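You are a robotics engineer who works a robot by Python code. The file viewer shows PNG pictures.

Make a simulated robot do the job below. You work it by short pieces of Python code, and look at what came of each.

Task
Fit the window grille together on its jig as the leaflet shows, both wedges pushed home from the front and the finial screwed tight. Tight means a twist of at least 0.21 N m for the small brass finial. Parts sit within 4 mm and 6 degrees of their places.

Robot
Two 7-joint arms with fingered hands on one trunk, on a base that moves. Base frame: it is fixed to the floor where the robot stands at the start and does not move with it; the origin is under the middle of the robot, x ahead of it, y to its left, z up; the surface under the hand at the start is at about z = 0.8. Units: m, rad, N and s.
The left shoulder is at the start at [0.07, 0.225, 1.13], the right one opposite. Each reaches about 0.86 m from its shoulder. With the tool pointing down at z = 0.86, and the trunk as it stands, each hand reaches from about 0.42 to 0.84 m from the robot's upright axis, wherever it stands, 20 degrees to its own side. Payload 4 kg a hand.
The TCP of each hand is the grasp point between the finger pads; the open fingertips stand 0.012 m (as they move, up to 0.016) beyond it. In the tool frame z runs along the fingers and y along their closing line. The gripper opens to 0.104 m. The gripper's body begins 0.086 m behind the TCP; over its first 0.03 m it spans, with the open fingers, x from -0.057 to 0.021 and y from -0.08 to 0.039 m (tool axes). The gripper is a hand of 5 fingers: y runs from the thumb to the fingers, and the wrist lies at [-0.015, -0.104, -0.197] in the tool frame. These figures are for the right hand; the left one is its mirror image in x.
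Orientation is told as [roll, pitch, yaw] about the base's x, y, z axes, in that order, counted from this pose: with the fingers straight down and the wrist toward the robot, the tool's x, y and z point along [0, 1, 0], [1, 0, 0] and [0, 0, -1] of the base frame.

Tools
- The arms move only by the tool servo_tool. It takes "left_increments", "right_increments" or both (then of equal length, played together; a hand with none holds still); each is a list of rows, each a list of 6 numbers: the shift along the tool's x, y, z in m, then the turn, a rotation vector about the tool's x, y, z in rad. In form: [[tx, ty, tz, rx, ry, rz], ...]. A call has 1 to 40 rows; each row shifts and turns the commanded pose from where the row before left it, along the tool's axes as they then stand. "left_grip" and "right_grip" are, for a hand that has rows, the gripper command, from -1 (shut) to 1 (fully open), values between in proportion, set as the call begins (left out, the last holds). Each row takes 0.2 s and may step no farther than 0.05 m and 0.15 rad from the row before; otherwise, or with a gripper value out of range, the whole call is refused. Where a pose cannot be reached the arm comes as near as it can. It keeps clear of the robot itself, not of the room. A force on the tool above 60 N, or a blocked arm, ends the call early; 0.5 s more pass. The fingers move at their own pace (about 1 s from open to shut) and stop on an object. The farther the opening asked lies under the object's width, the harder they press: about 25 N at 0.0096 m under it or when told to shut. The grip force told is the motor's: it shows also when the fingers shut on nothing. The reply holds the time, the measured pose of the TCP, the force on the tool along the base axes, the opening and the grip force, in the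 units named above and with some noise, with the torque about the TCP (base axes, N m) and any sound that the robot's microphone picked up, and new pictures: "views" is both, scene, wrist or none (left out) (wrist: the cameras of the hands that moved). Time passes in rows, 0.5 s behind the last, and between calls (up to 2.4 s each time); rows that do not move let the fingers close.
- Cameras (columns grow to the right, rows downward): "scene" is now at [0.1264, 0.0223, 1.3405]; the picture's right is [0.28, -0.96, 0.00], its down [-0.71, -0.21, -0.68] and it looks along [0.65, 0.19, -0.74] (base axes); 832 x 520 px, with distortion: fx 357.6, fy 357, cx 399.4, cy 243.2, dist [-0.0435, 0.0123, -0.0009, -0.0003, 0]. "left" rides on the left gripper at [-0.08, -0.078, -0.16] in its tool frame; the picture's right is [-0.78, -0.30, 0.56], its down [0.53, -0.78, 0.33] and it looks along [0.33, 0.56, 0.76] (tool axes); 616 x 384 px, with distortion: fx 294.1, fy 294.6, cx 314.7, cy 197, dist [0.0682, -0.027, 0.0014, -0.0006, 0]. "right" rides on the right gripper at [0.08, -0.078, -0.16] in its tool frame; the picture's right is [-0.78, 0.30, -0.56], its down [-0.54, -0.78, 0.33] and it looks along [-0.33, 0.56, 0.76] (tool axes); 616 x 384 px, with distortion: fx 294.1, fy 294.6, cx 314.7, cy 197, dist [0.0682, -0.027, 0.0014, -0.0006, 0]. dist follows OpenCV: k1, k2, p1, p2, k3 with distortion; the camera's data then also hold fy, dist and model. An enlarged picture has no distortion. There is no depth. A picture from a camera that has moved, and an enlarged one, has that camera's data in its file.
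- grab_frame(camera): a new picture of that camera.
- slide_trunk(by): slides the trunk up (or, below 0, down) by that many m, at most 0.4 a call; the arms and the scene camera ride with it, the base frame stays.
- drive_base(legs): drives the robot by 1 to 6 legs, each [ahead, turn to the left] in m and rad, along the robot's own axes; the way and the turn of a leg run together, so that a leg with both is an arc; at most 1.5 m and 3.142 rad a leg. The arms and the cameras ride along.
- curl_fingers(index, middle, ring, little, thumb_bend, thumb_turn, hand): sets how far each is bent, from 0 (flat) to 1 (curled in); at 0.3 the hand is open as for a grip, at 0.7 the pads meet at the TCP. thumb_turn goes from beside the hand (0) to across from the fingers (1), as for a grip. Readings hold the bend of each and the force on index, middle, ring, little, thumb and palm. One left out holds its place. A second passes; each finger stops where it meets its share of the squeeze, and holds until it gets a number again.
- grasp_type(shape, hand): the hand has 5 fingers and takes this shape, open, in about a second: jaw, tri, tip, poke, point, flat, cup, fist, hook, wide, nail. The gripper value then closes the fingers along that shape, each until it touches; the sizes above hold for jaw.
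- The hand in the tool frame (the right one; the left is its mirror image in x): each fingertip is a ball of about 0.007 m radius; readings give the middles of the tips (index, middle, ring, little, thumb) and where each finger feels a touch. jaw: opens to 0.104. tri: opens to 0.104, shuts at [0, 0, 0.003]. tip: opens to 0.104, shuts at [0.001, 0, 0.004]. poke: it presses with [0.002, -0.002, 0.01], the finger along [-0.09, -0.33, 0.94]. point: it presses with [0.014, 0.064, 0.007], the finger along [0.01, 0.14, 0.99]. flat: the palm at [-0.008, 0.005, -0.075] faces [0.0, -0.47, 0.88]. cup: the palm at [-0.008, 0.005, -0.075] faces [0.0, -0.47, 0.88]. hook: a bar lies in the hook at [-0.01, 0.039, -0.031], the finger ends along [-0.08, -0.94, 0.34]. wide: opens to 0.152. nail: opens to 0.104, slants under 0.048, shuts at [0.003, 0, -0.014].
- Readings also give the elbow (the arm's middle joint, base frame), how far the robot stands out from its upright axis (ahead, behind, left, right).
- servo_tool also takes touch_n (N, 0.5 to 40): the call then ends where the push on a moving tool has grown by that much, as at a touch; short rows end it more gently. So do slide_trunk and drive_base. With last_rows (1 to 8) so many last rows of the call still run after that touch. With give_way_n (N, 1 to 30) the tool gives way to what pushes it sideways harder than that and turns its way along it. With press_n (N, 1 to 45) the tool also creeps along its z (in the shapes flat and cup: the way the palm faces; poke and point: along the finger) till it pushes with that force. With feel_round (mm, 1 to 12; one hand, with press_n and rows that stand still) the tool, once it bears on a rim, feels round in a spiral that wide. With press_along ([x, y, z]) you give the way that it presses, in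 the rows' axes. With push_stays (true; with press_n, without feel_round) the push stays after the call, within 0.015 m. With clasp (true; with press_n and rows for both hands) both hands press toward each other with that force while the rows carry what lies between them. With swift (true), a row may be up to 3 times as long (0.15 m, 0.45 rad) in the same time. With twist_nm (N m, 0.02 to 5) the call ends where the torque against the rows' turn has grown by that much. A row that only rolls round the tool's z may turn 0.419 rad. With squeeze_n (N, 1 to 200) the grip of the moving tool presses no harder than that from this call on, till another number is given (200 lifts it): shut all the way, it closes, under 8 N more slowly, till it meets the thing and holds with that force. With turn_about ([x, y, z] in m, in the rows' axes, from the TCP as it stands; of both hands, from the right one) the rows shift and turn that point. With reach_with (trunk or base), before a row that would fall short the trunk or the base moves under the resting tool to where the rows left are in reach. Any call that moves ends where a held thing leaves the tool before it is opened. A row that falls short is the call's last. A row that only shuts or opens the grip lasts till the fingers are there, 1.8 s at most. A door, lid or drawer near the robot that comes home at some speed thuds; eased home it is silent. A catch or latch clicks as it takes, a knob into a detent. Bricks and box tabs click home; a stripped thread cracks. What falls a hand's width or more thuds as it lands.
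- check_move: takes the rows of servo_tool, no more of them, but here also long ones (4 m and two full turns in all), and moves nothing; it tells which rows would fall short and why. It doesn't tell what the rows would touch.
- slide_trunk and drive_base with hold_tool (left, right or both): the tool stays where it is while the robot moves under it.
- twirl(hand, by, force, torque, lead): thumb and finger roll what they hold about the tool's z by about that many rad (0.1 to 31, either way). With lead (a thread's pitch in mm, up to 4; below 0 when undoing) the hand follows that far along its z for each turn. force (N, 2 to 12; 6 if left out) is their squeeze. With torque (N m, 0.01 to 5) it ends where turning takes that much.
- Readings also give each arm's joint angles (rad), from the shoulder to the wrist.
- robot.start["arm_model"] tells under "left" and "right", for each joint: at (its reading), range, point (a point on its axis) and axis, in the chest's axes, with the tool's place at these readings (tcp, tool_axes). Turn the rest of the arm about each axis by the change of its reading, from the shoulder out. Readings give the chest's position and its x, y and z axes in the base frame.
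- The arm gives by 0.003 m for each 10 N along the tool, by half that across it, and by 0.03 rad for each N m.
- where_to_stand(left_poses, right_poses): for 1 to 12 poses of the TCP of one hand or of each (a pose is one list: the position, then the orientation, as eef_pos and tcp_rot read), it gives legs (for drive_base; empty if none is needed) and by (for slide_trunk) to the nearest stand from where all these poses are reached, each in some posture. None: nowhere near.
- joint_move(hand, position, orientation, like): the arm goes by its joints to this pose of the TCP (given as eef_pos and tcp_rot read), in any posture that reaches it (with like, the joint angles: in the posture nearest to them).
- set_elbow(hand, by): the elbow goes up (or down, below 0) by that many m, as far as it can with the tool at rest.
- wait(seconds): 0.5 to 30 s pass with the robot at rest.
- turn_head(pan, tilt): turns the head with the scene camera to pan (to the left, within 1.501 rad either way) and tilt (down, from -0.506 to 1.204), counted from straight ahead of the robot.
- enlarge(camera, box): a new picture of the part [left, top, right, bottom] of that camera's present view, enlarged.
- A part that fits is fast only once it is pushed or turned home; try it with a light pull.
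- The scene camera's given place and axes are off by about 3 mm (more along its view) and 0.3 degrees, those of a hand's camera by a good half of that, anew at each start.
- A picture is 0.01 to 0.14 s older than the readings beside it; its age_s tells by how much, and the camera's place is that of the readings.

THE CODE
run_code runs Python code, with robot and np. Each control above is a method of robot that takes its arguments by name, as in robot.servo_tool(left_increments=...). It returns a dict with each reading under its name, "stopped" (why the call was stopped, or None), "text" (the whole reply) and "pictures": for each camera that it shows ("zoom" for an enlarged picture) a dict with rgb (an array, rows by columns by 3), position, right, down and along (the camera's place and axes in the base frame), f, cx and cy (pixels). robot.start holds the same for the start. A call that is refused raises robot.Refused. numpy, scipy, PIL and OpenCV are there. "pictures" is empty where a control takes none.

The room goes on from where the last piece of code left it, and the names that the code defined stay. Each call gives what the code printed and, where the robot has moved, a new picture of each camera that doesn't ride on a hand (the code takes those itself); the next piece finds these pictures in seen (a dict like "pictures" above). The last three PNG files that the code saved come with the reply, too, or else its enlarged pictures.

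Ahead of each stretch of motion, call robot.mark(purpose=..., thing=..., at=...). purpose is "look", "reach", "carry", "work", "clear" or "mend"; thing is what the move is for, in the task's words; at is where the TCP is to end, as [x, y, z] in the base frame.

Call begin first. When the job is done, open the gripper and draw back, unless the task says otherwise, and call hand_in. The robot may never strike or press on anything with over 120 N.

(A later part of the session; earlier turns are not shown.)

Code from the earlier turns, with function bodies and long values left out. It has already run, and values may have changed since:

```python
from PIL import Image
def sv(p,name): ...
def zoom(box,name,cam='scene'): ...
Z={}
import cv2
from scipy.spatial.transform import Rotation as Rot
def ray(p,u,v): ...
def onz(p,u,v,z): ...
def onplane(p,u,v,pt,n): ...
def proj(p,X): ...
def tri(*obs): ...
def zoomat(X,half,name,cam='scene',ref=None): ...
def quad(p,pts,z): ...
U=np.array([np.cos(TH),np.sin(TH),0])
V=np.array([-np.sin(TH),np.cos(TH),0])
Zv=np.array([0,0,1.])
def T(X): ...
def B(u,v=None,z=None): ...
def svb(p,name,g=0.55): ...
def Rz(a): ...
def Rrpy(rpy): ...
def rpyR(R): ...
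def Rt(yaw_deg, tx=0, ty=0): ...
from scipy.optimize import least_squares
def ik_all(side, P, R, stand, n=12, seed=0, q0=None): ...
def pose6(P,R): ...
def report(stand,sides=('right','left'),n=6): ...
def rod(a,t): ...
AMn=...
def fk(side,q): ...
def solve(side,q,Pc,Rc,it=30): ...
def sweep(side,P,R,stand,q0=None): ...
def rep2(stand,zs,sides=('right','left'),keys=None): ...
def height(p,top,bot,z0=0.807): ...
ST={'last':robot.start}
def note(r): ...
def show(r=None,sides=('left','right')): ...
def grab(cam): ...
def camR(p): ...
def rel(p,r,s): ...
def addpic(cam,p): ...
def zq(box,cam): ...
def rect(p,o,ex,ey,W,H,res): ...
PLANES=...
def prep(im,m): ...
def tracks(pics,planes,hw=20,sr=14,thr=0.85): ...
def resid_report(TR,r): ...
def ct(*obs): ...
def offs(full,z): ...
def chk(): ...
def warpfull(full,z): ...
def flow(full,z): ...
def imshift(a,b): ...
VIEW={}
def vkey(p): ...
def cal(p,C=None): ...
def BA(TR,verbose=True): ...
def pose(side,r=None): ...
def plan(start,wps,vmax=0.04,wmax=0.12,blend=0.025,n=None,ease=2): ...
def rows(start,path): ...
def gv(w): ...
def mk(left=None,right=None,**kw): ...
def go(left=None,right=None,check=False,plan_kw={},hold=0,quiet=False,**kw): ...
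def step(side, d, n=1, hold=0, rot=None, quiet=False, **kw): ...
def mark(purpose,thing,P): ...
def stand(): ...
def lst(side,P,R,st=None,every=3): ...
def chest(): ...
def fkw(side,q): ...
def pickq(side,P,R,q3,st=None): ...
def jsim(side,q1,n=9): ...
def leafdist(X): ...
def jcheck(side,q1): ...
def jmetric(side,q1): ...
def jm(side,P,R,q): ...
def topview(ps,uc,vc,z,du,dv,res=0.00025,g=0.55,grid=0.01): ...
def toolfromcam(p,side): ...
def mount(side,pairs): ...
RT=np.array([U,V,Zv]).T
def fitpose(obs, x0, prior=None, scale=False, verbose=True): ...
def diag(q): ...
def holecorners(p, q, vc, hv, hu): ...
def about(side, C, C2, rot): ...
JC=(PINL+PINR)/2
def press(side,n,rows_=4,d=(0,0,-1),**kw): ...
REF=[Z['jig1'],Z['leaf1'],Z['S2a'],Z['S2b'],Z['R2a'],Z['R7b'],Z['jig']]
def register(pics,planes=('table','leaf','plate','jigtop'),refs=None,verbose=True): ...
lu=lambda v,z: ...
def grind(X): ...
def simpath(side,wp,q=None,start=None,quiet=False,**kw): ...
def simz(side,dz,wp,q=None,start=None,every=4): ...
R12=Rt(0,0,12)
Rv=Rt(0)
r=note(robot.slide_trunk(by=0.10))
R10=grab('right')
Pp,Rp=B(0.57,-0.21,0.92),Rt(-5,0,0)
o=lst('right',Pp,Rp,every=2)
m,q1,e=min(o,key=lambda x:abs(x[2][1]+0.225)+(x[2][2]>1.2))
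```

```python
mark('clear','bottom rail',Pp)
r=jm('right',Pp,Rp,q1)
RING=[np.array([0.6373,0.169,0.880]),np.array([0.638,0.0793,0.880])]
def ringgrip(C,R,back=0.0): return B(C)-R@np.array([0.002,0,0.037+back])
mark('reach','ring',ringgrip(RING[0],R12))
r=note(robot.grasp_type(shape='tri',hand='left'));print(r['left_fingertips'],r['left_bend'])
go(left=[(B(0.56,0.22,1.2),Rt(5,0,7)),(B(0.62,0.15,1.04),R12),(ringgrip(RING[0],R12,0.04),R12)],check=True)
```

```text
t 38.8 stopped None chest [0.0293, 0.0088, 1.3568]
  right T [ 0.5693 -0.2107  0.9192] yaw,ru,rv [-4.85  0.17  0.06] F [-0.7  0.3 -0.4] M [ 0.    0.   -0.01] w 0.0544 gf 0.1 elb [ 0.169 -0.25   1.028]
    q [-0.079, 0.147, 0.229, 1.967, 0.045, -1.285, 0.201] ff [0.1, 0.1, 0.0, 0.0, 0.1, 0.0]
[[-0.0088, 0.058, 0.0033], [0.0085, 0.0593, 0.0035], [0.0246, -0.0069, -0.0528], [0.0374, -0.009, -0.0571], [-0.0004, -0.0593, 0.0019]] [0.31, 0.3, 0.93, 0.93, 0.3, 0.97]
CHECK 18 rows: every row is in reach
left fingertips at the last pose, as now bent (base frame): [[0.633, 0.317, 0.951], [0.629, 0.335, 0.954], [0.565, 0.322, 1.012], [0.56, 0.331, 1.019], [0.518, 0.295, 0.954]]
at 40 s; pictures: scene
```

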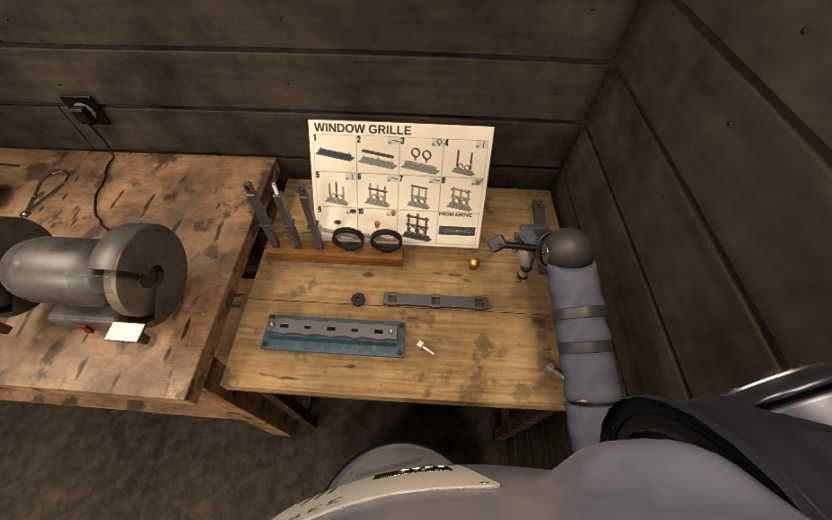

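```python
def ringgrip(C,R,back=0.0): return B(C)-R@np.array([0.0,0,0.037+back])
r=go(left=[(B(0.56,0.22,1.2),Rt(5,0,7)),(B(0.62,0.15,1.04),R12),(ringgrip(RING[0],R12,0.035),R12)],left_grip=gv(0.04),hold=1);print(r['left_fingertips'])
L11=grab('left');svb(L11,'a.png',0.7);Z['L11']=zq([220,170,420,330],'left');svb(Z['L11'],'b.png')
Z['S11']=zq([300,190,420,275],'scene');svb(Z['S11'],'c.png')
```

```text
t 43.8 stopped None chest [0.0294, 0.008, 1.3568]
  left T [0.6357 0.1535 0.9499] yaw,ru,rv [ 0.11 11.86  0.12] F [ 0.2 -0.8 -0.6] M [0.01 0.02 0.  ] w 0.0397 gf 0.0 elb [0.309 0.336 1.201]
    q [1.084, 0.126, -1.494, 1.206, 0.464, -1.148, 0.942] ff [0.0, 0.0, 0.0, 0.0, 0.0, 0.0]
  > left joints allow a turn about the tool's z of: [1.396, -1.047]
[[-0.0086, 0.0267, 0.0039], [0.009, 0.0272, 0.0038], [0.0252, -0.0067, -0.055], [0.0375, -0.0084, -0.0618], [-0.0005, -0.0283, 0.003]]
at 44 s; pictures: scene, a.png, b.png, c.png
```

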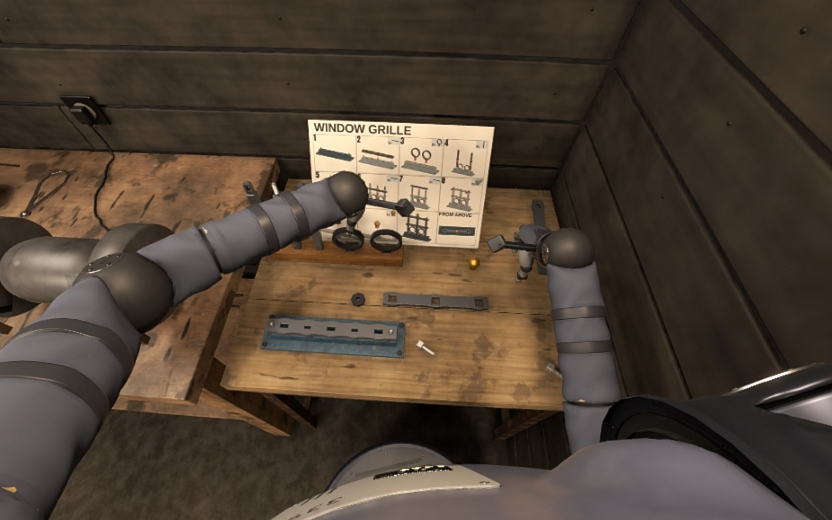

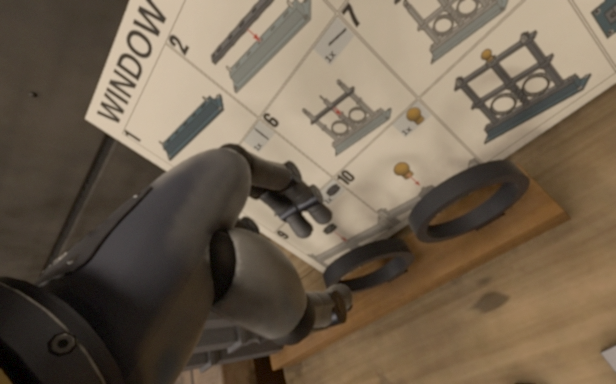

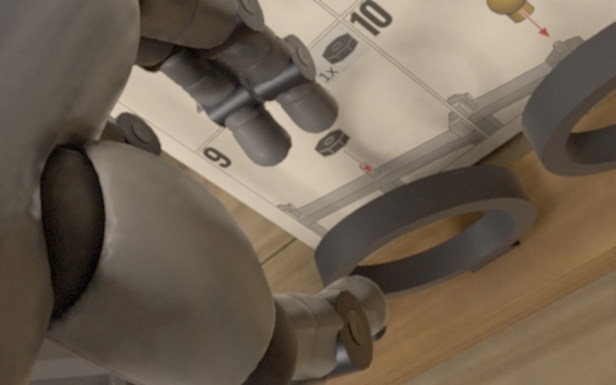

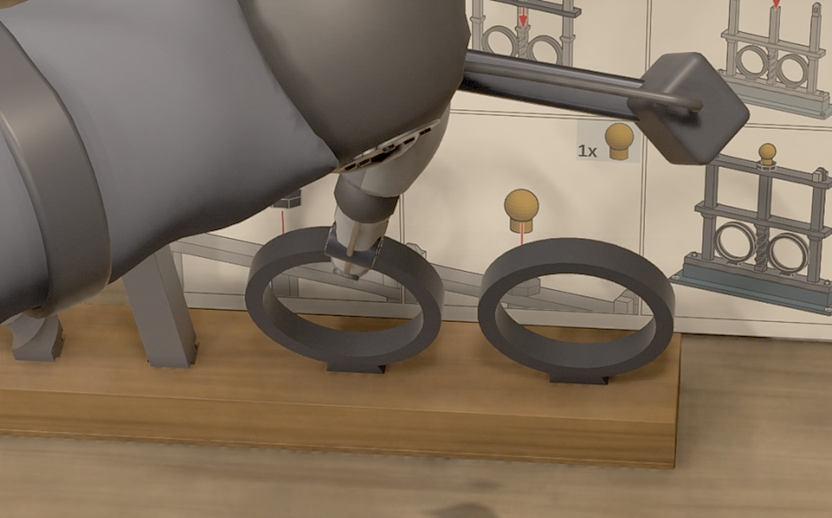

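```python
def overlay(p,curves,name,g=0.55,dots=()):
    im=(255*(p['rgb']/255.)**g).astype(np.uint8).copy();pc=cal(p)
    for c in curves:
        uv=np.atleast_2d(proj(pc,c));cv2.polylines(im,[np.round(uv*16).astype(np.int32)],False,(255,40,40),1,cv2.LINE_AA,4)
    for X,rad in dots:
        uv=proj(pc,X);rr=rad*pc['f']/((X-pc['position'])@pc['along']);cv2.circle(im,tuple(np.round(uv*16).astype(int).tolist()),int(rr*16),(0,255,0),1,cv2.LINE_AA,4)
    if name: Image.fromarray(im).save(name)
    return im
def circ(C,r,a,b,n=60): t=np.linspace(0,2*np.pi,n)[:,None];return C+r*(np.cos(t)*a+np.sin(t)*b)
def ringcurves(C): return [circ(B(C)-0.006*U,0.0375,V,Zv),circ(B(C)-0.006*U,0.0305,V,Zv),circ(B(C)+0.006*U,0.0375,V,Zv)]
def tipsw(side,r=None):
    r=r or ST['last'];P,R=pose(side,r);return P+np.array(r[side+'_fingertips'])@R.T
tp=[(X,0.007) for X in tipsw('left')[[0,1,4]]]
overlay(Z['L11'],ringcurves(RING[0])+ringcurves(RING[1]),'a.png',dots=tp)
overlay(Z['S11'],ringcurves(RING[0])+ringcurves(RING[1]),'b.png',dots=tp);
```

```text
at 44 s; pictures: a.png, b.png
```

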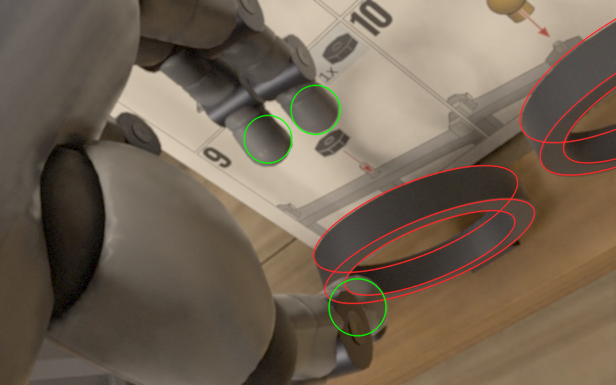

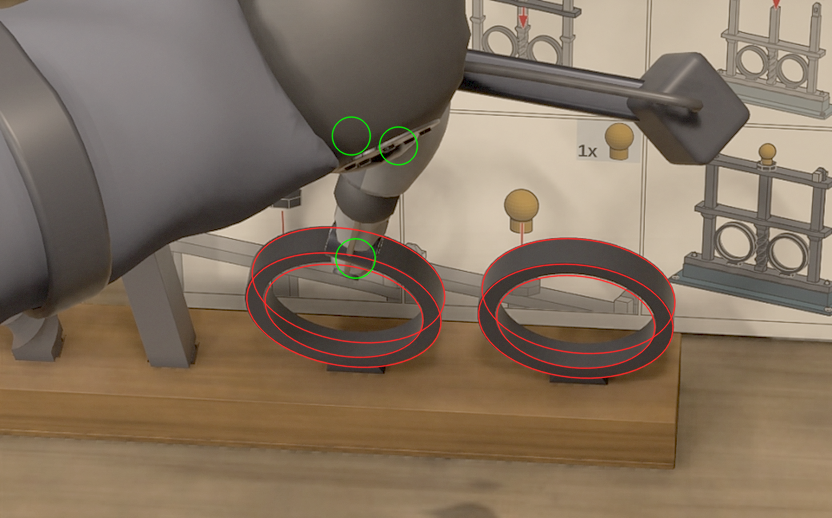

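```python
r=go(left=[(ringgrip(RING[0],R12),R12)],plan_kw=dict(vmax=0.015))
r=note(robot.servo_tool(left_increments=[[0.]*6]*7,left_grip=-1,squeeze_n=20));show(r,['left']);print(r['left_fingertips'])
Z['L12']=zq([220,170,420,330],'left');overlay(Z['L12'],ringcurves(RING[0]),'a.png')
G1=pose('left')
```

```text
t 45.3 stopped None chest [0.0293, 0.0081, 1.3568]
  left T [0.6354 0.1617 0.9187] yaw,ru,rv [ 0.13 11.86  0.  ] F [-0.7 -0.7 -0.2] M [-0.02 -0.    0.  ] w 0.0397 gf 0.1 elb [0.305 0.328 1.19 ]
    q [1.038, 0.11, -1.504, 1.122, 0.428, -1.07, 0.941] ff [0.0, 0.1, 0.0, 0.1, 0.2, 0.1]
  > left joints allow a turn about the tool's z of: [1.396, -0.873]
t 47.9 stopped None chest [0.0294, 0.0081, 1.3568]
  left T [0.6359 0.1619 0.9184] yaw,ru,rv [ 0.19 11.86 -0.  ] F [-0.8  0.5  0.9] M [-0.01 -0.03 -0.01] w 0.0037 gf 20.1 elb [0.305 0.331 1.19 ]
    q [1.038, 0.11, -1.504, 1.121, 0.426, -1.068, 0.941] ff [8.0, 12.1, 0.0, 0.0, 19.8, 0.1]
  > left joints allow a turn about the tool's z of: [1.396, -0.873]
[[-0.0092, 0.0079, 0.0044], [0.0045, 0.0083, 0.0035], [0.0245, -0.0064, -0.0624], [0.0358, -0.0082, -0.0692], [-0.0014, -0.0129, 0.0022]]
at 48 s; pictures: scene, a.png
```

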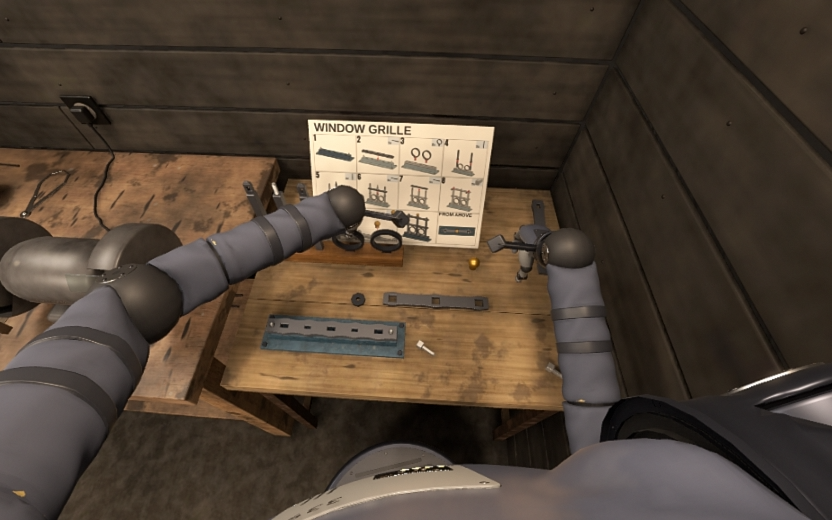

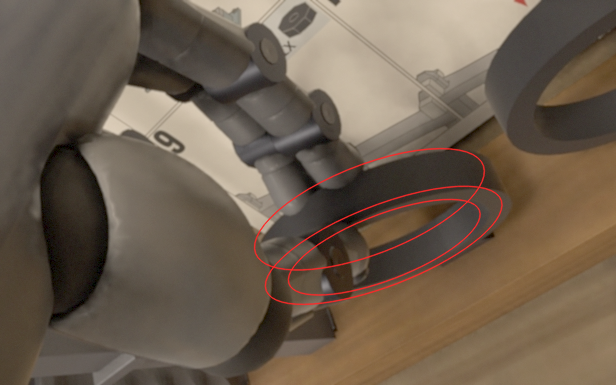

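```python
mark('carry','ring',B(0.427,0.22,0.927))
r=go(left=[(pose('left')[0]+[0,0,0.05],pose('left')[1])],plan_kw=dict(vmax=0.012),hold=1)
Z['L13']=zq([260,190,460,350],'left');svb(Z['L13'],'a.png')
Z['S13']=zq([310,200,390,270],'scene');svb(Z['S13'],'b.png')
```

```text
t 50.0 stopped None chest [0.0294, 0.0082, 1.3571]
  left T [0.6371 0.1618 0.9687] yaw,ru,rv [ 0.19 11.86 -0.  ] F [ 0.1  0.2 -1.5] M [-0.02 -0.01 -0.03] w 0.005 gf 20.1 elb [0.311 0.346 1.213]
    q [1.108, 0.152, -1.478, 1.244, 0.489, -1.175, 0.925] ff [9.0, 9.8, 0.0, 0.0, 18.9, 0.0]
  > left joints allow a turn about the tool's z of: [1.396, -1.047]
at 50 s; pictures: scene, a.png, b.png
```

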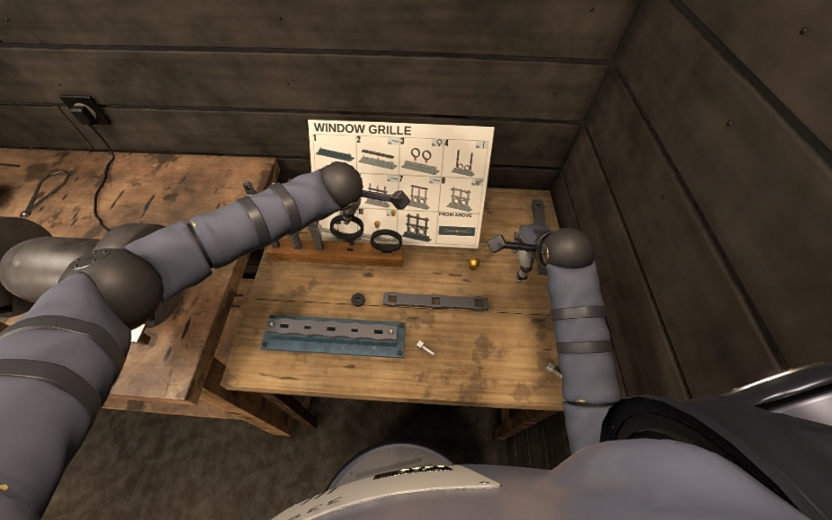

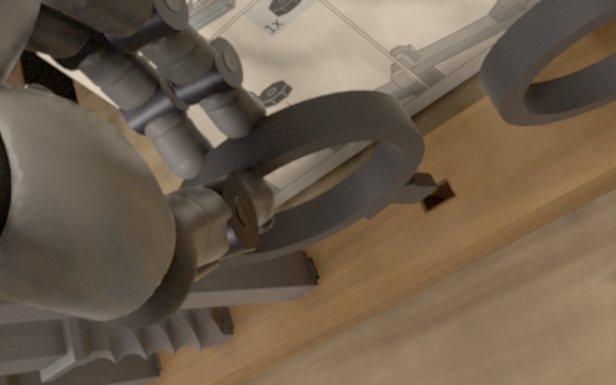

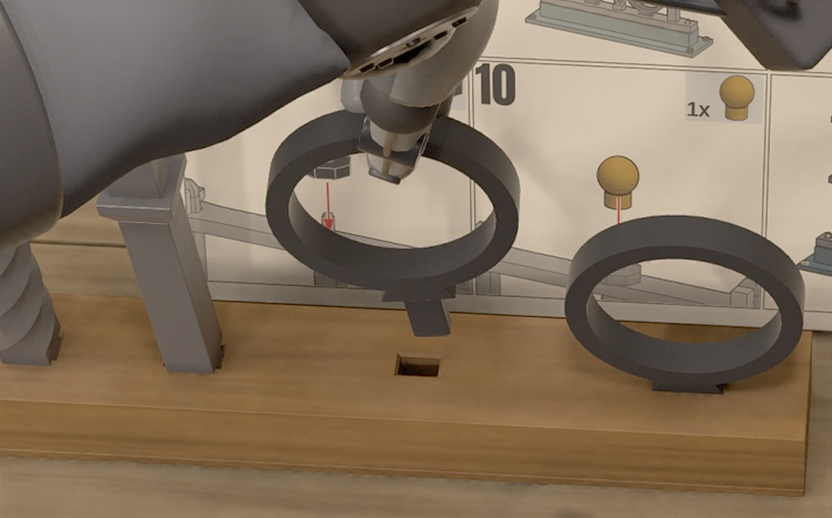

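```python
L13=grab('left');S13=grab('scene')
Z['L13z']=zq([355,245,425,295],'left');svb(Z['L13z'],'a.png',0.45)
Z['S13z']=zq([325,215,385,255],'scene');svb(Z['S13z'],'b.png',0.45)
register([S13,Z['S13'],zq([250,270,500,380],'scene')],planes=('table','leaf','plate'));register([L13,Z['L13'],zq([330,0,616,200],'left')],planes=('table','leaf'))
```

```text
registered scene 327 [ 0.3 -0.5  0.3 -0.9 -0.3 -0.2] med res 0.26
registered left 104 [-1.2  0.8  0.   0.4  0.9  0.3] med res 0.16
at 50 s; pictures: a.png, b.png
```

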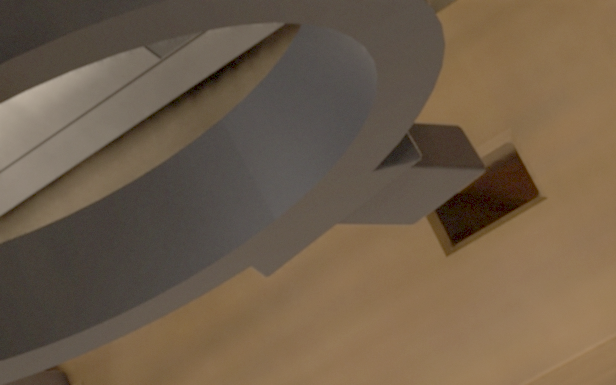

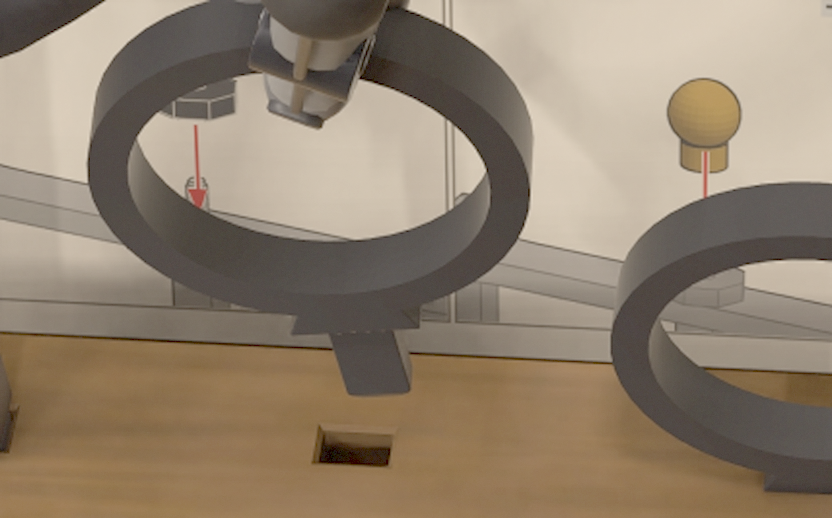

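```python
for nm,a,b in [('foot FL',(291,334),(268,276)),('foot FR',(420,328),(422,160)),('ten FL',(348,394),(413,224)),('ten FR',(410,391),(486,168))]:
    print(nm,ct((Z['S13z'],*a),(Z['L13z'],*b)))
print('rack hole',ct((Z['S13z'],*diag([(319,425),(397,428),(390,466),(312,464)])),(Z['L13z'],*diag([(409,186),(508,131),(548,198),(447,256)]))))
from scipy.ndimage import map_coordinates
def posefn(x): 
    Rm=RT@Rot.from_rotvec(np.radians(x[3:6])).as_matrix();c=B(x[:3]);return lambda M:c+np.array(M,float)@Rm.T
def edgefit(pics,curves,x0,pts=(),prior=(0.005,0.005,0.005,10,10,10),rng=(0.003,0.0015,0.0008,0.0006),verbose=True,thr=0.04):
    # curves: list of model polylines (n x 3), or dict picture index -> list
    x0=np.array(x0,float);x=x0.copy();G=[]
    for p in pics:
        g=np.log(p['rgb'].astype(np.float32)+12);G.append([cv2.GaussianBlur(g[...,k],(0,0),1.2) for k in range(3)])
    pcs=[cal(p) for p in pics];oc=[(ray(cal(p),u,v),np.array(m,float)) for p,u,v,m in pts]
    for rr in rng:
        F=posefn(x);E=[]
        for i,pc in enumerate(pcs):
            for c in (curves[i] if isinstance(curves,dict) else curves):
                X=F(c);uv=proj(pc,X);t=np.gradient(uv,axis=0);t/=np.linalg.norm(t,axis=1)[:,None]+1e-9;n=np.c_[-t[:,1],t[:,0]]
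                ppm=pc['f']/((X-pc['position'])@pc['along']).mean();s=np.arange(-int(rr*ppm)-2,int(rr*ppm)+2.1,0.5)
                S=uv[:,None]+s[None,:,None]*n[:,None];h,w=G[i][0].shape
                ok=(S.min(1)>1).all(1)&(S[...,0].max(1)<w-2)&(S[...,1].max(1)<h-2)
                pr=np.stack([map_coordinates(g,[S[...,1],S[...,0]],order=1,mode='nearest') for g in G[i]],-1)
                d=np.linalg.norm(np.gradient(pr,axis=1),axis=-1)*2*np.exp(-0.5*(s/(rr*ppm))**2);k=d.argmax(1);dm=d.max(1)
                ok&=(dm>thr)&(k>0)&(k<len(s)-1)
                if ok.any(): E.append((pc,c[ok],S[np.arange(len(k)),k][ok],n[ok],ppm))
        def f(x):
            F=posefn(x);o=[np.sum((np.atleast_2d(proj(pc,F(c)))-q)*n,1)/ppm/0.0002 for pc,c,q,n,ppm in E]
            for (c,d),m in oc: X=F(m)-c;o.append((X-d*(X@d))/0.0002)
            return np.concatenate(o+[(x-x0)/np.array(prior)])
        s_=least_squares(f,x,loss='cauchy',x_scale=[.001]*3+[.5]*3);x=s_.x
    if verbose: print('pose',x.round(4),'edges',sum(len(e[1]) for e in E),'inl',(np.abs(s_.fun)<1.5).mean().round(2))
    return x
ex_,ey_,ez_=np.eye(3)
RINGM=[circ(np.array([-0.006,0,0.042]),0.0375,ey_,ez_,90),circ(np.array([-0.006,0,0.042]),0.0305,ey_,ez_,80),circ(np.array([0.006,0,0.042]),0.0375,ey_,ez_,90)[5:40],circ(np.array([0.006,0,0.042]),0.0305,ey_,ez_,80)[44:76]]
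pts=[(Z['S13z'],291,334,(-0.006,0.0118,0)),(Z['L13z'],268,276,(-0.006,0.0118,0)),(Z['S13z'],420,328,(-0.006,-0.0118,0)),(Z['L13z'],422,160,(-0.006,-0.0118,0))]
x,F=fitpose(pts+[(Z['S13z'],379,392.5,(-0.003,0,-0.03)),(Z['L13z'],449,196,(-0.003,0,-0.03))],[0.637,0.169,0.888,0,0,0])
x=edgefit([Z['S13z'],Z['L13'],Z['L13z']],RINGM,x,pts)
F=posefn(x);overlay(Z['S13z'],[F(c) for c in RINGM],'a.png');overlay(Z['L13'],[F(c) for c in RINGM],'b.png');
```

```text
foot FL (array([0.6268, 0.1738, 0.887 ]), array([0.11, 0.11]))
foot FR (array([0.628 , 0.1506, 0.8894]), array([0., 0.]))
ten FL (array([0.6301, 0.1666, 0.8642]), array([0.1, 0.1]))
ten FR (array([0.6311, 0.1552, 0.865 ]), array([0.04, 0.04]))
rack hole (array([0.637 , 0.1693, 0.8373]), array([0.01, 0.01]))
pose [ 0.6326  0.1626  0.8901 -0.9318 -7.5265  5.9677] sd [0.0005 0.0003 0.0007 0.5135 0.6324 0.8976]
 res mm [0.25 1.2  0.27 0.2  0.23 1.93]
pose [ 0.636   0.163   0.8871 -1.249  -8.3823  5.8867] edges 324 inl 0.51
at 50 s; pictures: a.png, b.png
```

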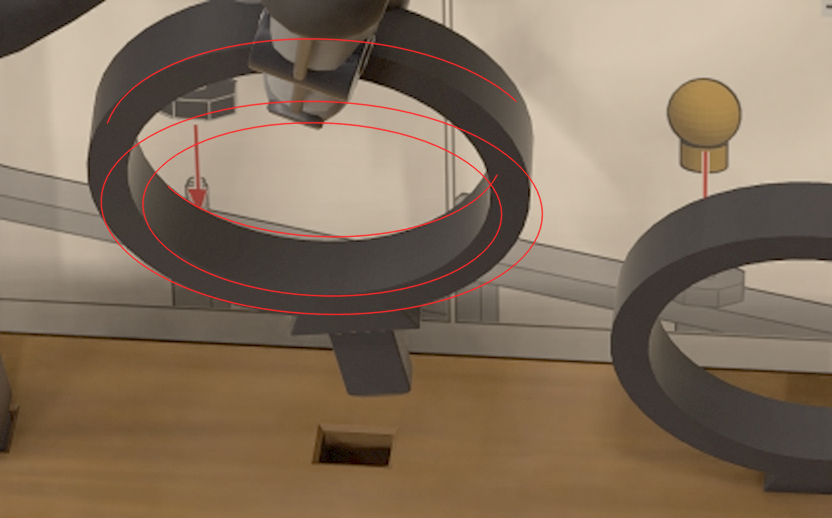

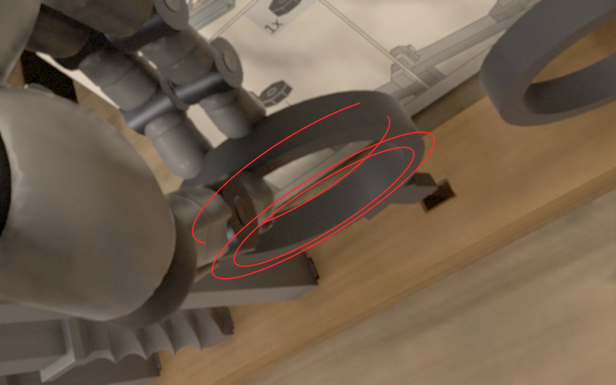

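```python
x=edgefit([Z['S13z'],Z['L13'],Z['L13z']],RINGM,[0.6334,0.1622,0.888,-5,1,3],pts)
F=posefn(x);overlay(Z['S13z'],[F(c) for c in RINGM],'a.png');overlay(Z['L13'],[F(c) for c in RINGM],'b.png');print(T(F([[-0.003,0,-0.024],[0,0,0.076]])))
```

```text
pose [ 0.6333  0.1627  0.8879 -4.5873  0.7631  4.69  ] edges 466 inl 0.89
[[0.6301 0.1606 0.864 ]
 [0.6341 0.1689 0.9636]]
at 50 s; pictures: a.png, b.png
```

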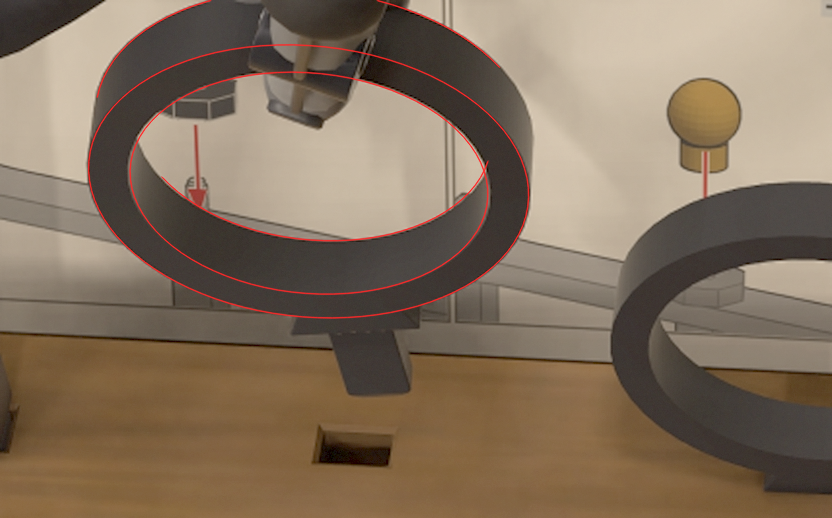

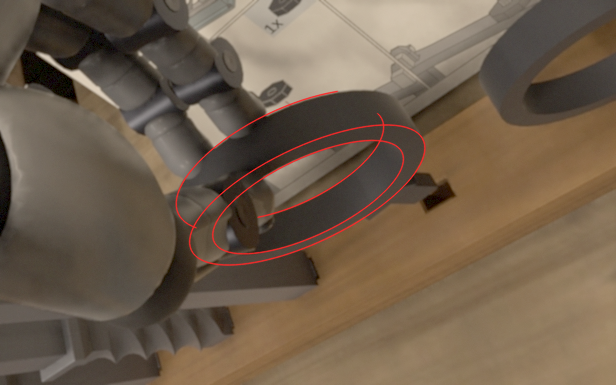

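```python
def place(side,x,xt):
    P,R=pose(side);R1=Rot.from_rotvec(np.radians(B(np.array(x[3:6])))).as_matrix();R2=Rot.from_rotvec(np.radians(B(np.array(xt[3:6],float)))).as_matrix()
    dR=R2@R1.T;return B(xt[:3])+dR@(P-B(x[:3])),dR@R
JY=0.43;RZ=0.847
def sock(k): return JC+k*0.0502*np.array([-np.sin(np.radians(JY)),np.cos(np.radians(JY))])
tg=place('left',x,[*sock(1),RZ+0.030,0,0,JY])
mid=((pose('left')[0]+tg[0])/2+[0,0,0.018],tg[1])
r=go(left=[mid,tg],hold=2,plan_kw=dict(vmax=0.035))
L14=grab('left');svb(L14,'c.png');Z['L14']=zq([260,190,460,350],'left');Z['L14z']=zq([355,245,435,305],'left');svb(Z['L14z'],'a.png',0.45)
Z['S14']=zq([270,285,370,355],'scene');svb(Z['S14'],'b.png')
```

```text
t 52.7 stopped None chest [0.028, 0.0068, 1.3564]
  left T [0.4298 0.2202 0.9567] yaw,ru,rv [-3.9  16.61 -0.72] F [-0.3  0.2 -1.4] M [-0.02  0.01 -0.01] w 0.0041 gf 19.6 elb [0.201 0.473 1.197]
    q [0.951, 0.632, -1.63, 2.087, 0.208, -1.45, 1.141] ff [7.7, 11.0, 0.0, 0.0, 18.6, 0.0]
  > left joints allow a turn about the tool's z of: [4.189, -0.698]
at 53 s; pictures: scene, c.png, a.png, b.png
```

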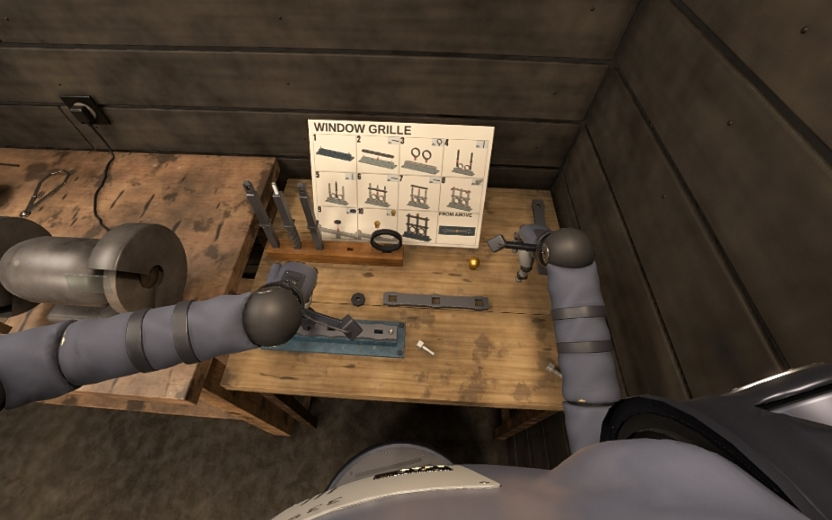

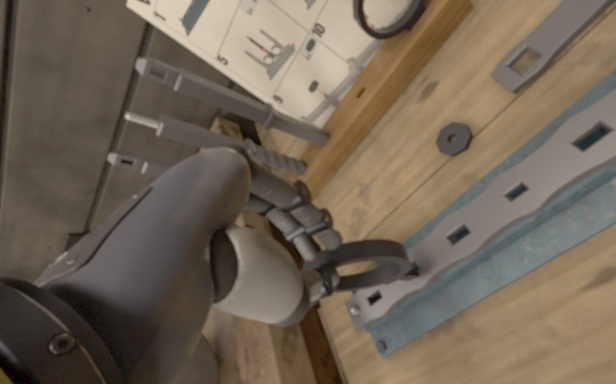

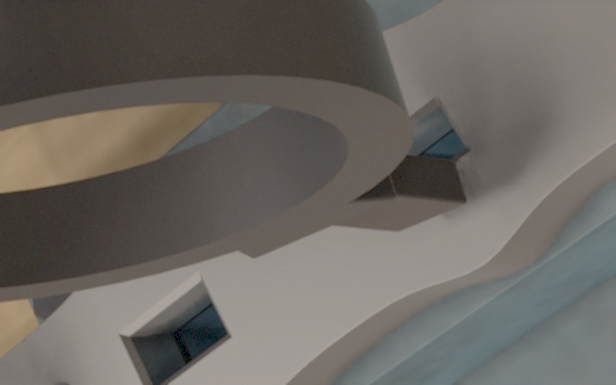

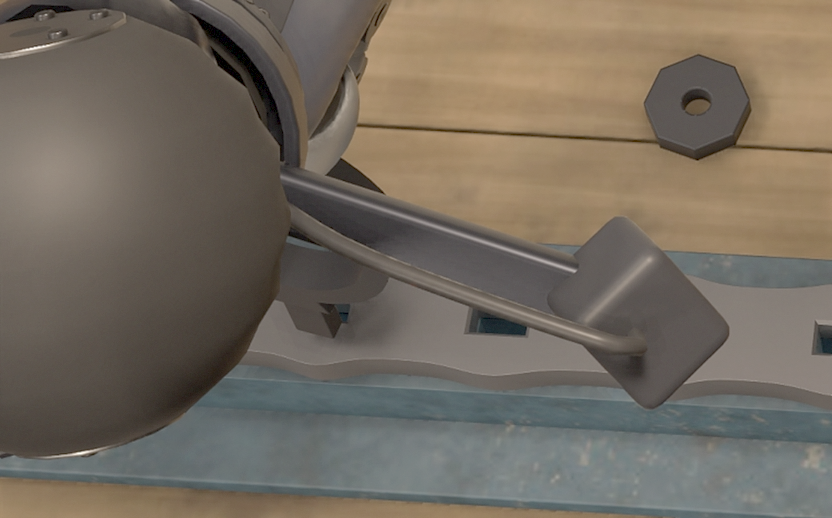

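```python
PLANES['rail']=(B(0.455,0.33,0.847),-V,-U,610,110,0.0005)
Z['Srail']=zq([330,300,430,365],'scene')
# reference picture of the seated rail from the right hand
register([R10],planes=('table','leaf','plate'))
REF+= [R10]
register([Z['S14'],Z['Srail'],grab('scene')],planes=('table','leaf','plate'))
Z['L14b']=zq([400,60,616,260],'left')
register([L14,Z['L14'],Z['L14b']],planes=('table','leaf','plate','rail'))
pts=[(Z['L14z'],253,258,(-0.006,0.0118,0)),(Z['L14z'],396,196,(-0.006,-0.0118,0)),(Z['L14z'],398,231,(-0.003,0.0058,-0.0235)),(Z['L14z'],467,202,(-0.003,-0.0058,-0.0235)),(Z['S14'],334,338,(-0.003,-0.0058,-0.0235))]
x,F=fitpose(pts+[(Z['L14'],305,213,(-0.006,0,0.076))][:0],[*sock(1),0.877,0,3,0],prior=[0.005,0.005,0.001,5,5,5])
x=edgefit([Z['L14'],Z['L14z']],RINGM,x,pts)
F=posefn(x);overlay(Z['L14'],[F(c) for c in RINGM],'a.png');print(T(F([[0,0,-0.024],[0,0,0.076]])),sock(1))
print('hole3',T(onz(cal(Z['L14z']),*diag([(122,335),(201,275),(231,336),(156,397)]),RZ)),'hole far right corner',T(onz(cal(Z['L14z']),438,96,RZ)),T(onz(cal(Z['L14z']),471,150,RZ)))
```

```text
registered right 146 [-1.2  0.4 -0.5  0.2  0.8  0. ] med res 0.26
registered scene 240 [ 0.4 -0.2  0.6 -0.5 -0.4 -0.3] med res 0.27
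registered left 100 [-0.3  0.   0.7  1.9 -1.2 -1.5] med res 0.2
pose [  0.4222   0.2282   0.8757  -2.3864   4.7342 -11.8647] sd [0.0003 0.0005 0.0009 0.5344 0.482  0.6393]
 res mm [0.18 0.06 0.11 0.09 0.17]
pose [  0.4213   0.2272   0.8776  -2.6947   5.0372 -12.3483] edges 288 inl 0.89
[[0.4191 0.2263 0.8537]
 [0.4283 0.2301 0.9532]] [0.4271 0.2278]
hole3 [0.4265 0.2772 0.847 ] hole far right corner [0.4313 0.2209 0.847 ] [0.4229 0.2209 0.847 ]
at 53 s; pictures: a.png
```

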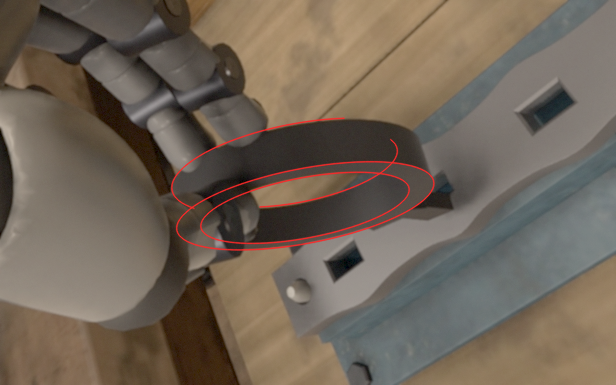

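```python
print(ST['last']['left_fingertips'],ST['last']['left_bend']);print([k for k in ST['last'].keys() if 'touch' in k],[l for l in ST['last']['text'].split('\n') if 'touch' in l])
def inmodel(x,X):
    Rm=RT@Rot.from_rotvec(np.radians(x[3:6])).as_matrix();return (X-B(x[:3]))@Rm
m=inmodel(x,tipsw('left')[[0,1,4]]);print(m,np.hypot(m[:,1],m[:,2]-0.042))
r=note(robot.wait(seconds=1.0));print(r['left_fingertips'],r['left_finger forces'])
Z['L15']=zq([260,190,460,350],'left');VIEW[vkey(Z['L15'])]=VIEW[vkey(L14)]
overlay(Z['L15'],[F(c) for c in RINGM],'a.png');
```

```text
[[-0.0094, 0.0071, 0.0029], [0.0089, 0.0101, 0.005], [0.0256, -0.0048, -0.0663], [0.0368, -0.0063, -0.0705], [0.0038, -0.0131, 0.003]] [0.7, 0.67, 1.0, 1.0, 0.66, 1.0]
['left_touch'] ['left_touch: [[-0.0077, 0.0032, 0.0038], [0.0099, 0.0057, 0.0054], -, -, [0.0027, -0.0083, 0.0029]]']
[[ 0.012  -0.0162  0.0741]
 [ 0.012   0.0019  0.0784]
 [-0.0101 -0.0067  0.0763]] [0.036  0.0365 0.035 ]
[[-0.0088, 0.0087, 0.0044], [0.0047, 0.0089, 0.0053], [0.0256, -0.0048, -0.0663], [0.0368, -0.0063, -0.0705], [0.0011, -0.0127, 0.0033]] [8.4, 11.5, 0.0, 0.1, 19.6, 0.1]
at 54 s; pictures: scene, a.png
```

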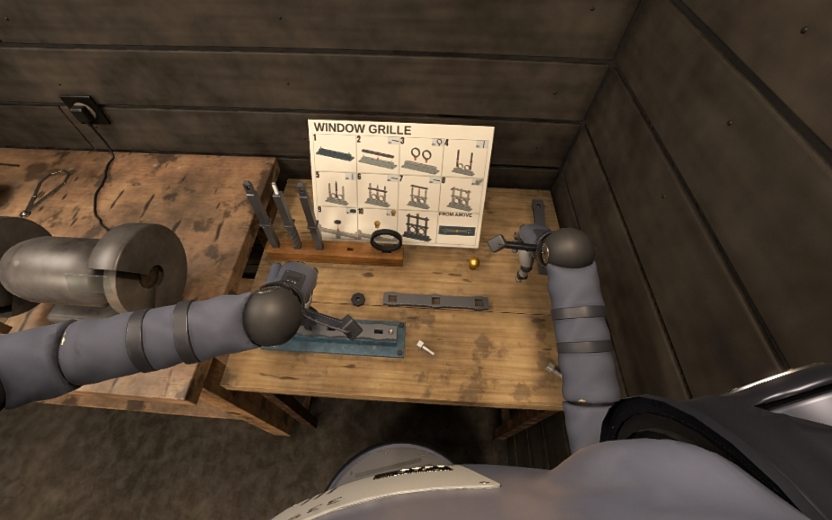

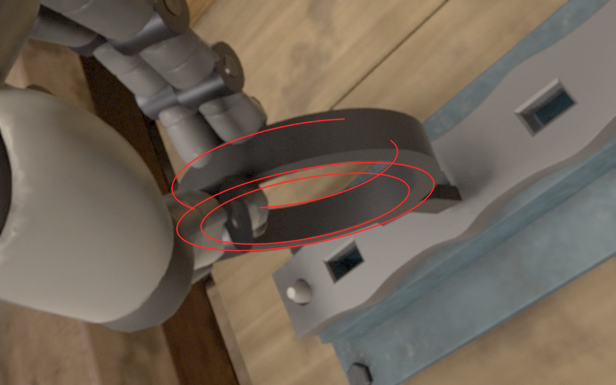

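```python
ims=[]
r=note(robot.servo_tool(left_increments=[[0.]*6]*3,left_grip=-1,squeeze_n=9));print(r['left_fingertips'],r['left_finger forces'],r['left_width'])
ims.append(zq([260,190,460,350],'left'))
for i in range(2):
    r=note(robot.wait(seconds=0.6));print(r['left_fingertips'],r['left_finger forces'],r['left_width']);ims.append(zq([260,190,460,350],'left'))
Image.fromarray(np.vstack([(255*(p['rgb']/255.)**0.55).astype(np.uint8)[60:300] for p in ims])).save('a.png')
```

```text
[[-0.0086, 0.0101, 0.0042], [0.0091, 0.0065, 0.0024], [0.0256, -0.0048, -0.0663], [0.0368, -0.0063, -0.0705], [-0.0014, -0.0142, 0.0037]] [5.2, 4.6, 0.0, 0.0, 8.1, 0.0] 0.0054
[[-0.0085, 0.0087, 0.004], [0.0091, 0.0065, 0.0024], [0.0256, -0.0048, -0.0663], [0.0368, -0.0063, -0.0705], [-0.0014, -0.0142, 0.0037]] [4.9, 4.5, 0.0, 0.0, 7.8, 0.0] 0.0053
[[-0.0085, 0.0087, 0.004], [0.0087, 0.0068, 0.0046], [0.0256, -0.0048, -0.0663], [0.0368, -0.0063, -0.0705], [-0.0014, -0.0142, 0.0037]] [4.8, 4.6, 0.0, 0.0, 7.6, 0.0] 0.0053
at 56 s; pictures: scene, a.png
```

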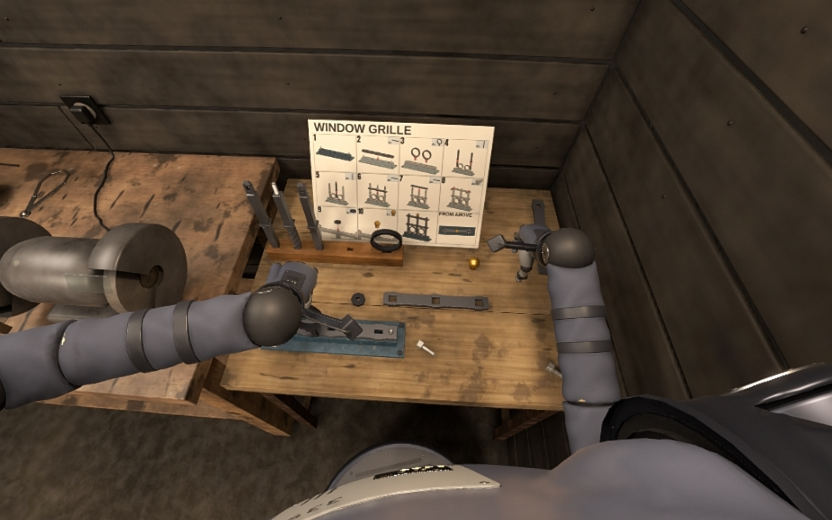

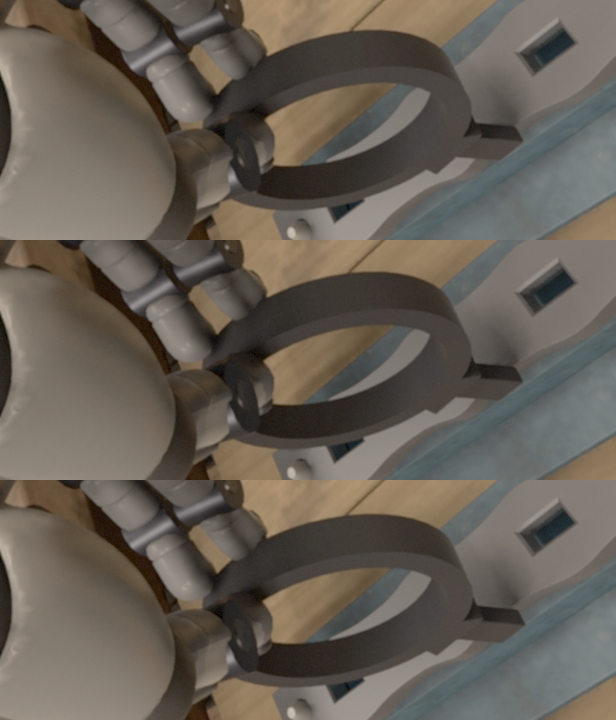

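```python
Z['L16']=ims[-1];Z['L16z']=zq([370,245,450,305],'left');svb(Z['L16z'],'b.png',0.45);L16=grab('left')
print(vkey(L16),vkey(L14))
register([L16,Z['L16'],zq([400,60,616,260],'left')],planes=('table','leaf','plate','rail'))
pts=[(Z['L16'],437,233,(-0.006,0.0118,0)),(Z['L16'],479,213,(-0.006,-0.0118,0)),(Z['L16'],501,221,(-0.003,0.0058,-0.0235)),(Z['L16'],525,204,(-0.003,-0.0058,-0.0235))]
gp=T(tipsw('left')[[0,1,4]]);gc=(gp[0]+gp[1])/4+gp[2]/2
def f(x):
    F=posefn(x);o=[]
    for p,u,v,m in pts: c,d=ray(cal(p),u,v);X=F(m)-c;o+=list((X-d*(X@d))/0.0004)
    m=inmodel(x,B(gc));return np.r_[o,m[0]/0.001,(np.hypot(m[1],m[2]-0.042)-0.035)/0.001,m[1]/0.015]
x=least_squares(f,[0.41,0.22,0.88,-5,10,0],x_scale=[.001]*3+[.5]*3).x;print(x)
x=edgefit([Z['L16'],Z['L16z']],RINGM,x,pts)
F=posefn(x);overlay(Z['L16'],[F(c) for c in RINGM],'a.png');print(T(F([[0,0,-0.024],[0,0,0.076]])),sock(1))
m=inmodel(x,tipsw('left')[[0,1,4]]);print(m,np.hypot(m[:,1],m[:,2]-0.042))
```

```text
('left', np.float64(0.3034), np.float64(0.1895), np.float64(1.086)) ('left', np.float64(0.3033), np.float64(0.1896), np.float64(1.086))
registered left 86 [-0.   0.   0.8  1.7 -1.9 -1.8] med res 0.24
[  0.4109   0.2096   0.8779 -18.9355  10.2965 -12.3864]
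pose [  0.4128   0.2129   0.8721 -20.4499  10.6244  -7.1673] edges 202 inl 0.7
[[0.4079 0.2048 0.85  ]
 [0.4281 0.2383 0.942 ]] [0.4271 0.2278]
[[ 0.0125 -0.0261  0.0774]
 [ 0.0085 -0.0122  0.0868]
 [-0.011  -0.0211  0.0775]] [0.044  0.0464 0.0413]
at 56 s; pictures: b.png, a.png
```

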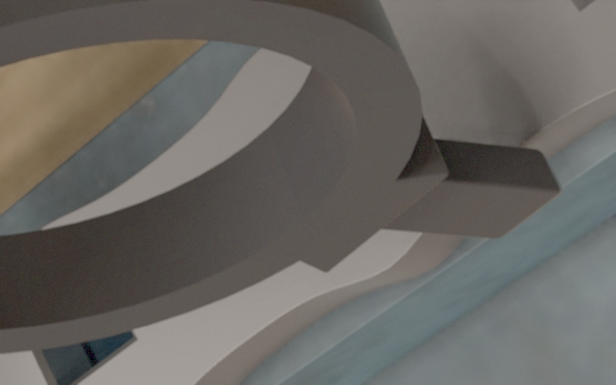

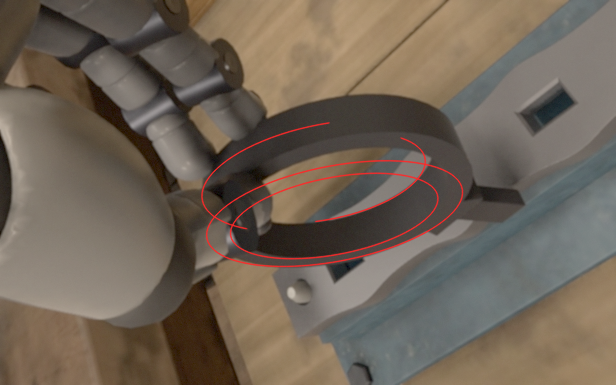

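```python
pts=[(Z['L16z'],326,271,(-0.006,0.0118,0)),(Z['L16z'],448,174,(-0.006,-0.0118,0)),(Z['L16z'],499,237,(-0.003,0.0058,-0.0235)),(Z['L16z'],560,188,(-0.003,-0.0058,-0.0235))]
def oncirc(x,p,uv,uoff,rad):
    Rm=RT@Rot.from_rotvec(np.radians(x[3:6])).as_matrix();C=B(x[:3])+Rm@[uoff,0,0.042]
    X=onplane(cal(p),*uv,C,Rm[:,0]);return np.linalg.norm(X-C)-rad
cp=[(Z['L16z'],(421,118),-0.006,0.0375),(Z['L16z'],(357,120),-0.006,0.0305),(Z['L16z'],(180,41),-0.006,0.0305),(Z['L16z'],(20,62),-0.006,0.0305),(Z['L16z'],(30,350),-0.006,0.0375),(Z['L16z'],(30,325),-0.006,0.0305),(Z['L16z'],(150,205),0.006,0.0305),(Z['L16'],(370,94),0.006,0.0375),(Z['L16'],(290,113),0.006,0.0375)]
def f(x):
    F=posefn(x);o=[]
    for p,u,v,m in pts: c,d=ray(cal(p),u,v);X=F(m)-c;o+=list((X-d*(X@d))/0.0003)
    return np.r_[o,[oncirc(x,*c)/0.001 for c in cp]]
s=least_squares(f,[0.41,0.22,0.88,-10,15,0],x_scale=[.001]*3+[.5]*3);x=s.x;print(x,s.fun.round(1))
x=edgefit([Z['L16'],Z['L16z']],RINGM,x,pts,rng=(0.0015,0.0008,0.0006))
F=posefn(x);overlay(Z['L16'],[F(c) for c in RINGM],'a.png');print(T(F([[0,0,-0.024],[0,0,0.076]])),sock(1))
m=inmodel(x,tipsw('left')[[0,1,4]]);print(m,np.hypot(m[:,1],m[:,2]-0.042))
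```

```text
[  0.4133   0.2121   0.8708 -13.9391  11.907   -2.0879] [-0.6 -0.5 -0.4  0.9 -0.1  0.1 -0.   0.   0.  -0.5  0.4  0.1  0.1  0.2 -0.1  0.8 -0.1 -0.2  1.1  0.4 -0.7]
pose [  0.412    0.2103   0.8747 -13.8877  12.1141  -2.5363] edges 268 inl 0.9
[[0.4069 0.2047 0.8519]
 [0.4282 0.228  0.9468]] [0.4271 0.2278]
[[ 0.0101 -0.0157  0.0782]
 [ 0.0074 -0.0006  0.086 ]
 [-0.0127 -0.0085  0.0773]] [0.0394 0.044  0.0363]
at 56 s; pictures: a.png
```

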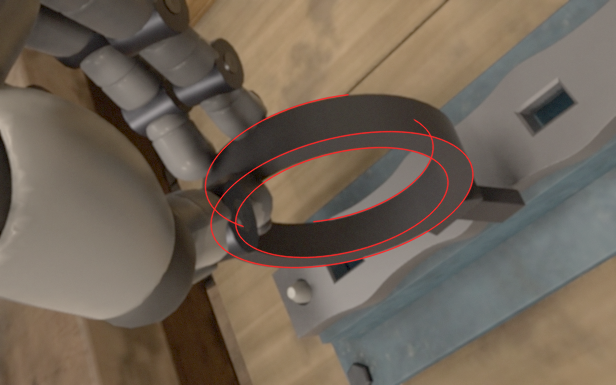

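```python
r=ST['last'];print(r['left_touch'],r['left_fingertips'],r['left_wrist_force'],r['left_ft_torque'])
P,R=pose('left')
tc=np.array([r['left_touch'][i] for i in (0,1,4)],float);m=inmodel(x,P+tc@R.T);print(m,np.hypot(m[:,1],m[:,2]-0.042))
Z['S16']=zq([280,295,350,345],'scene');VIEW[vkey(Z['S16'])]=VIEW[vkey(Z['S14'])]
TEN=[np.array([[-0.003,0.006,0],[-0.003,0.006,-0.0235],[-0.003,-0.006,-0.0235],[-0.003,-0.006,0]]),np.array([[-0.006,0.0118,0],[-0.006,-0.0118,0]])]
overlay(Z['S16'],[F(c) for c in RINGM+TEN],'a.png')
Z['L16g']=zq([290,210,370,300],'left');svb(Z['L16g'],'b.png',0.45)
```

```text
[[-0.0087, 0.0048, 0.0033], [0.0076, 0.0032, 0.0097], None, None, [-0.0019, -0.0071, 0.0041]] [[-0.0085, 0.0087, 0.004], [0.0087, 0.0068, 0.0046], [0.0256, -0.0048, -0.0663], [0.0368, -0.0063, -0.0705], [-0.0014, -0.0142, 0.0037]] [-0.4, 0.9, -2.4] [0.0, -0.04, 0.01]
[[ 0.0062 -0.0161  0.0778]
 [ 0.005   0.0013  0.0805]
 [-0.0057 -0.0091  0.0782]] [0.0393 0.0385 0.0373]
at 56 s; pictures: a.png, b.png
```

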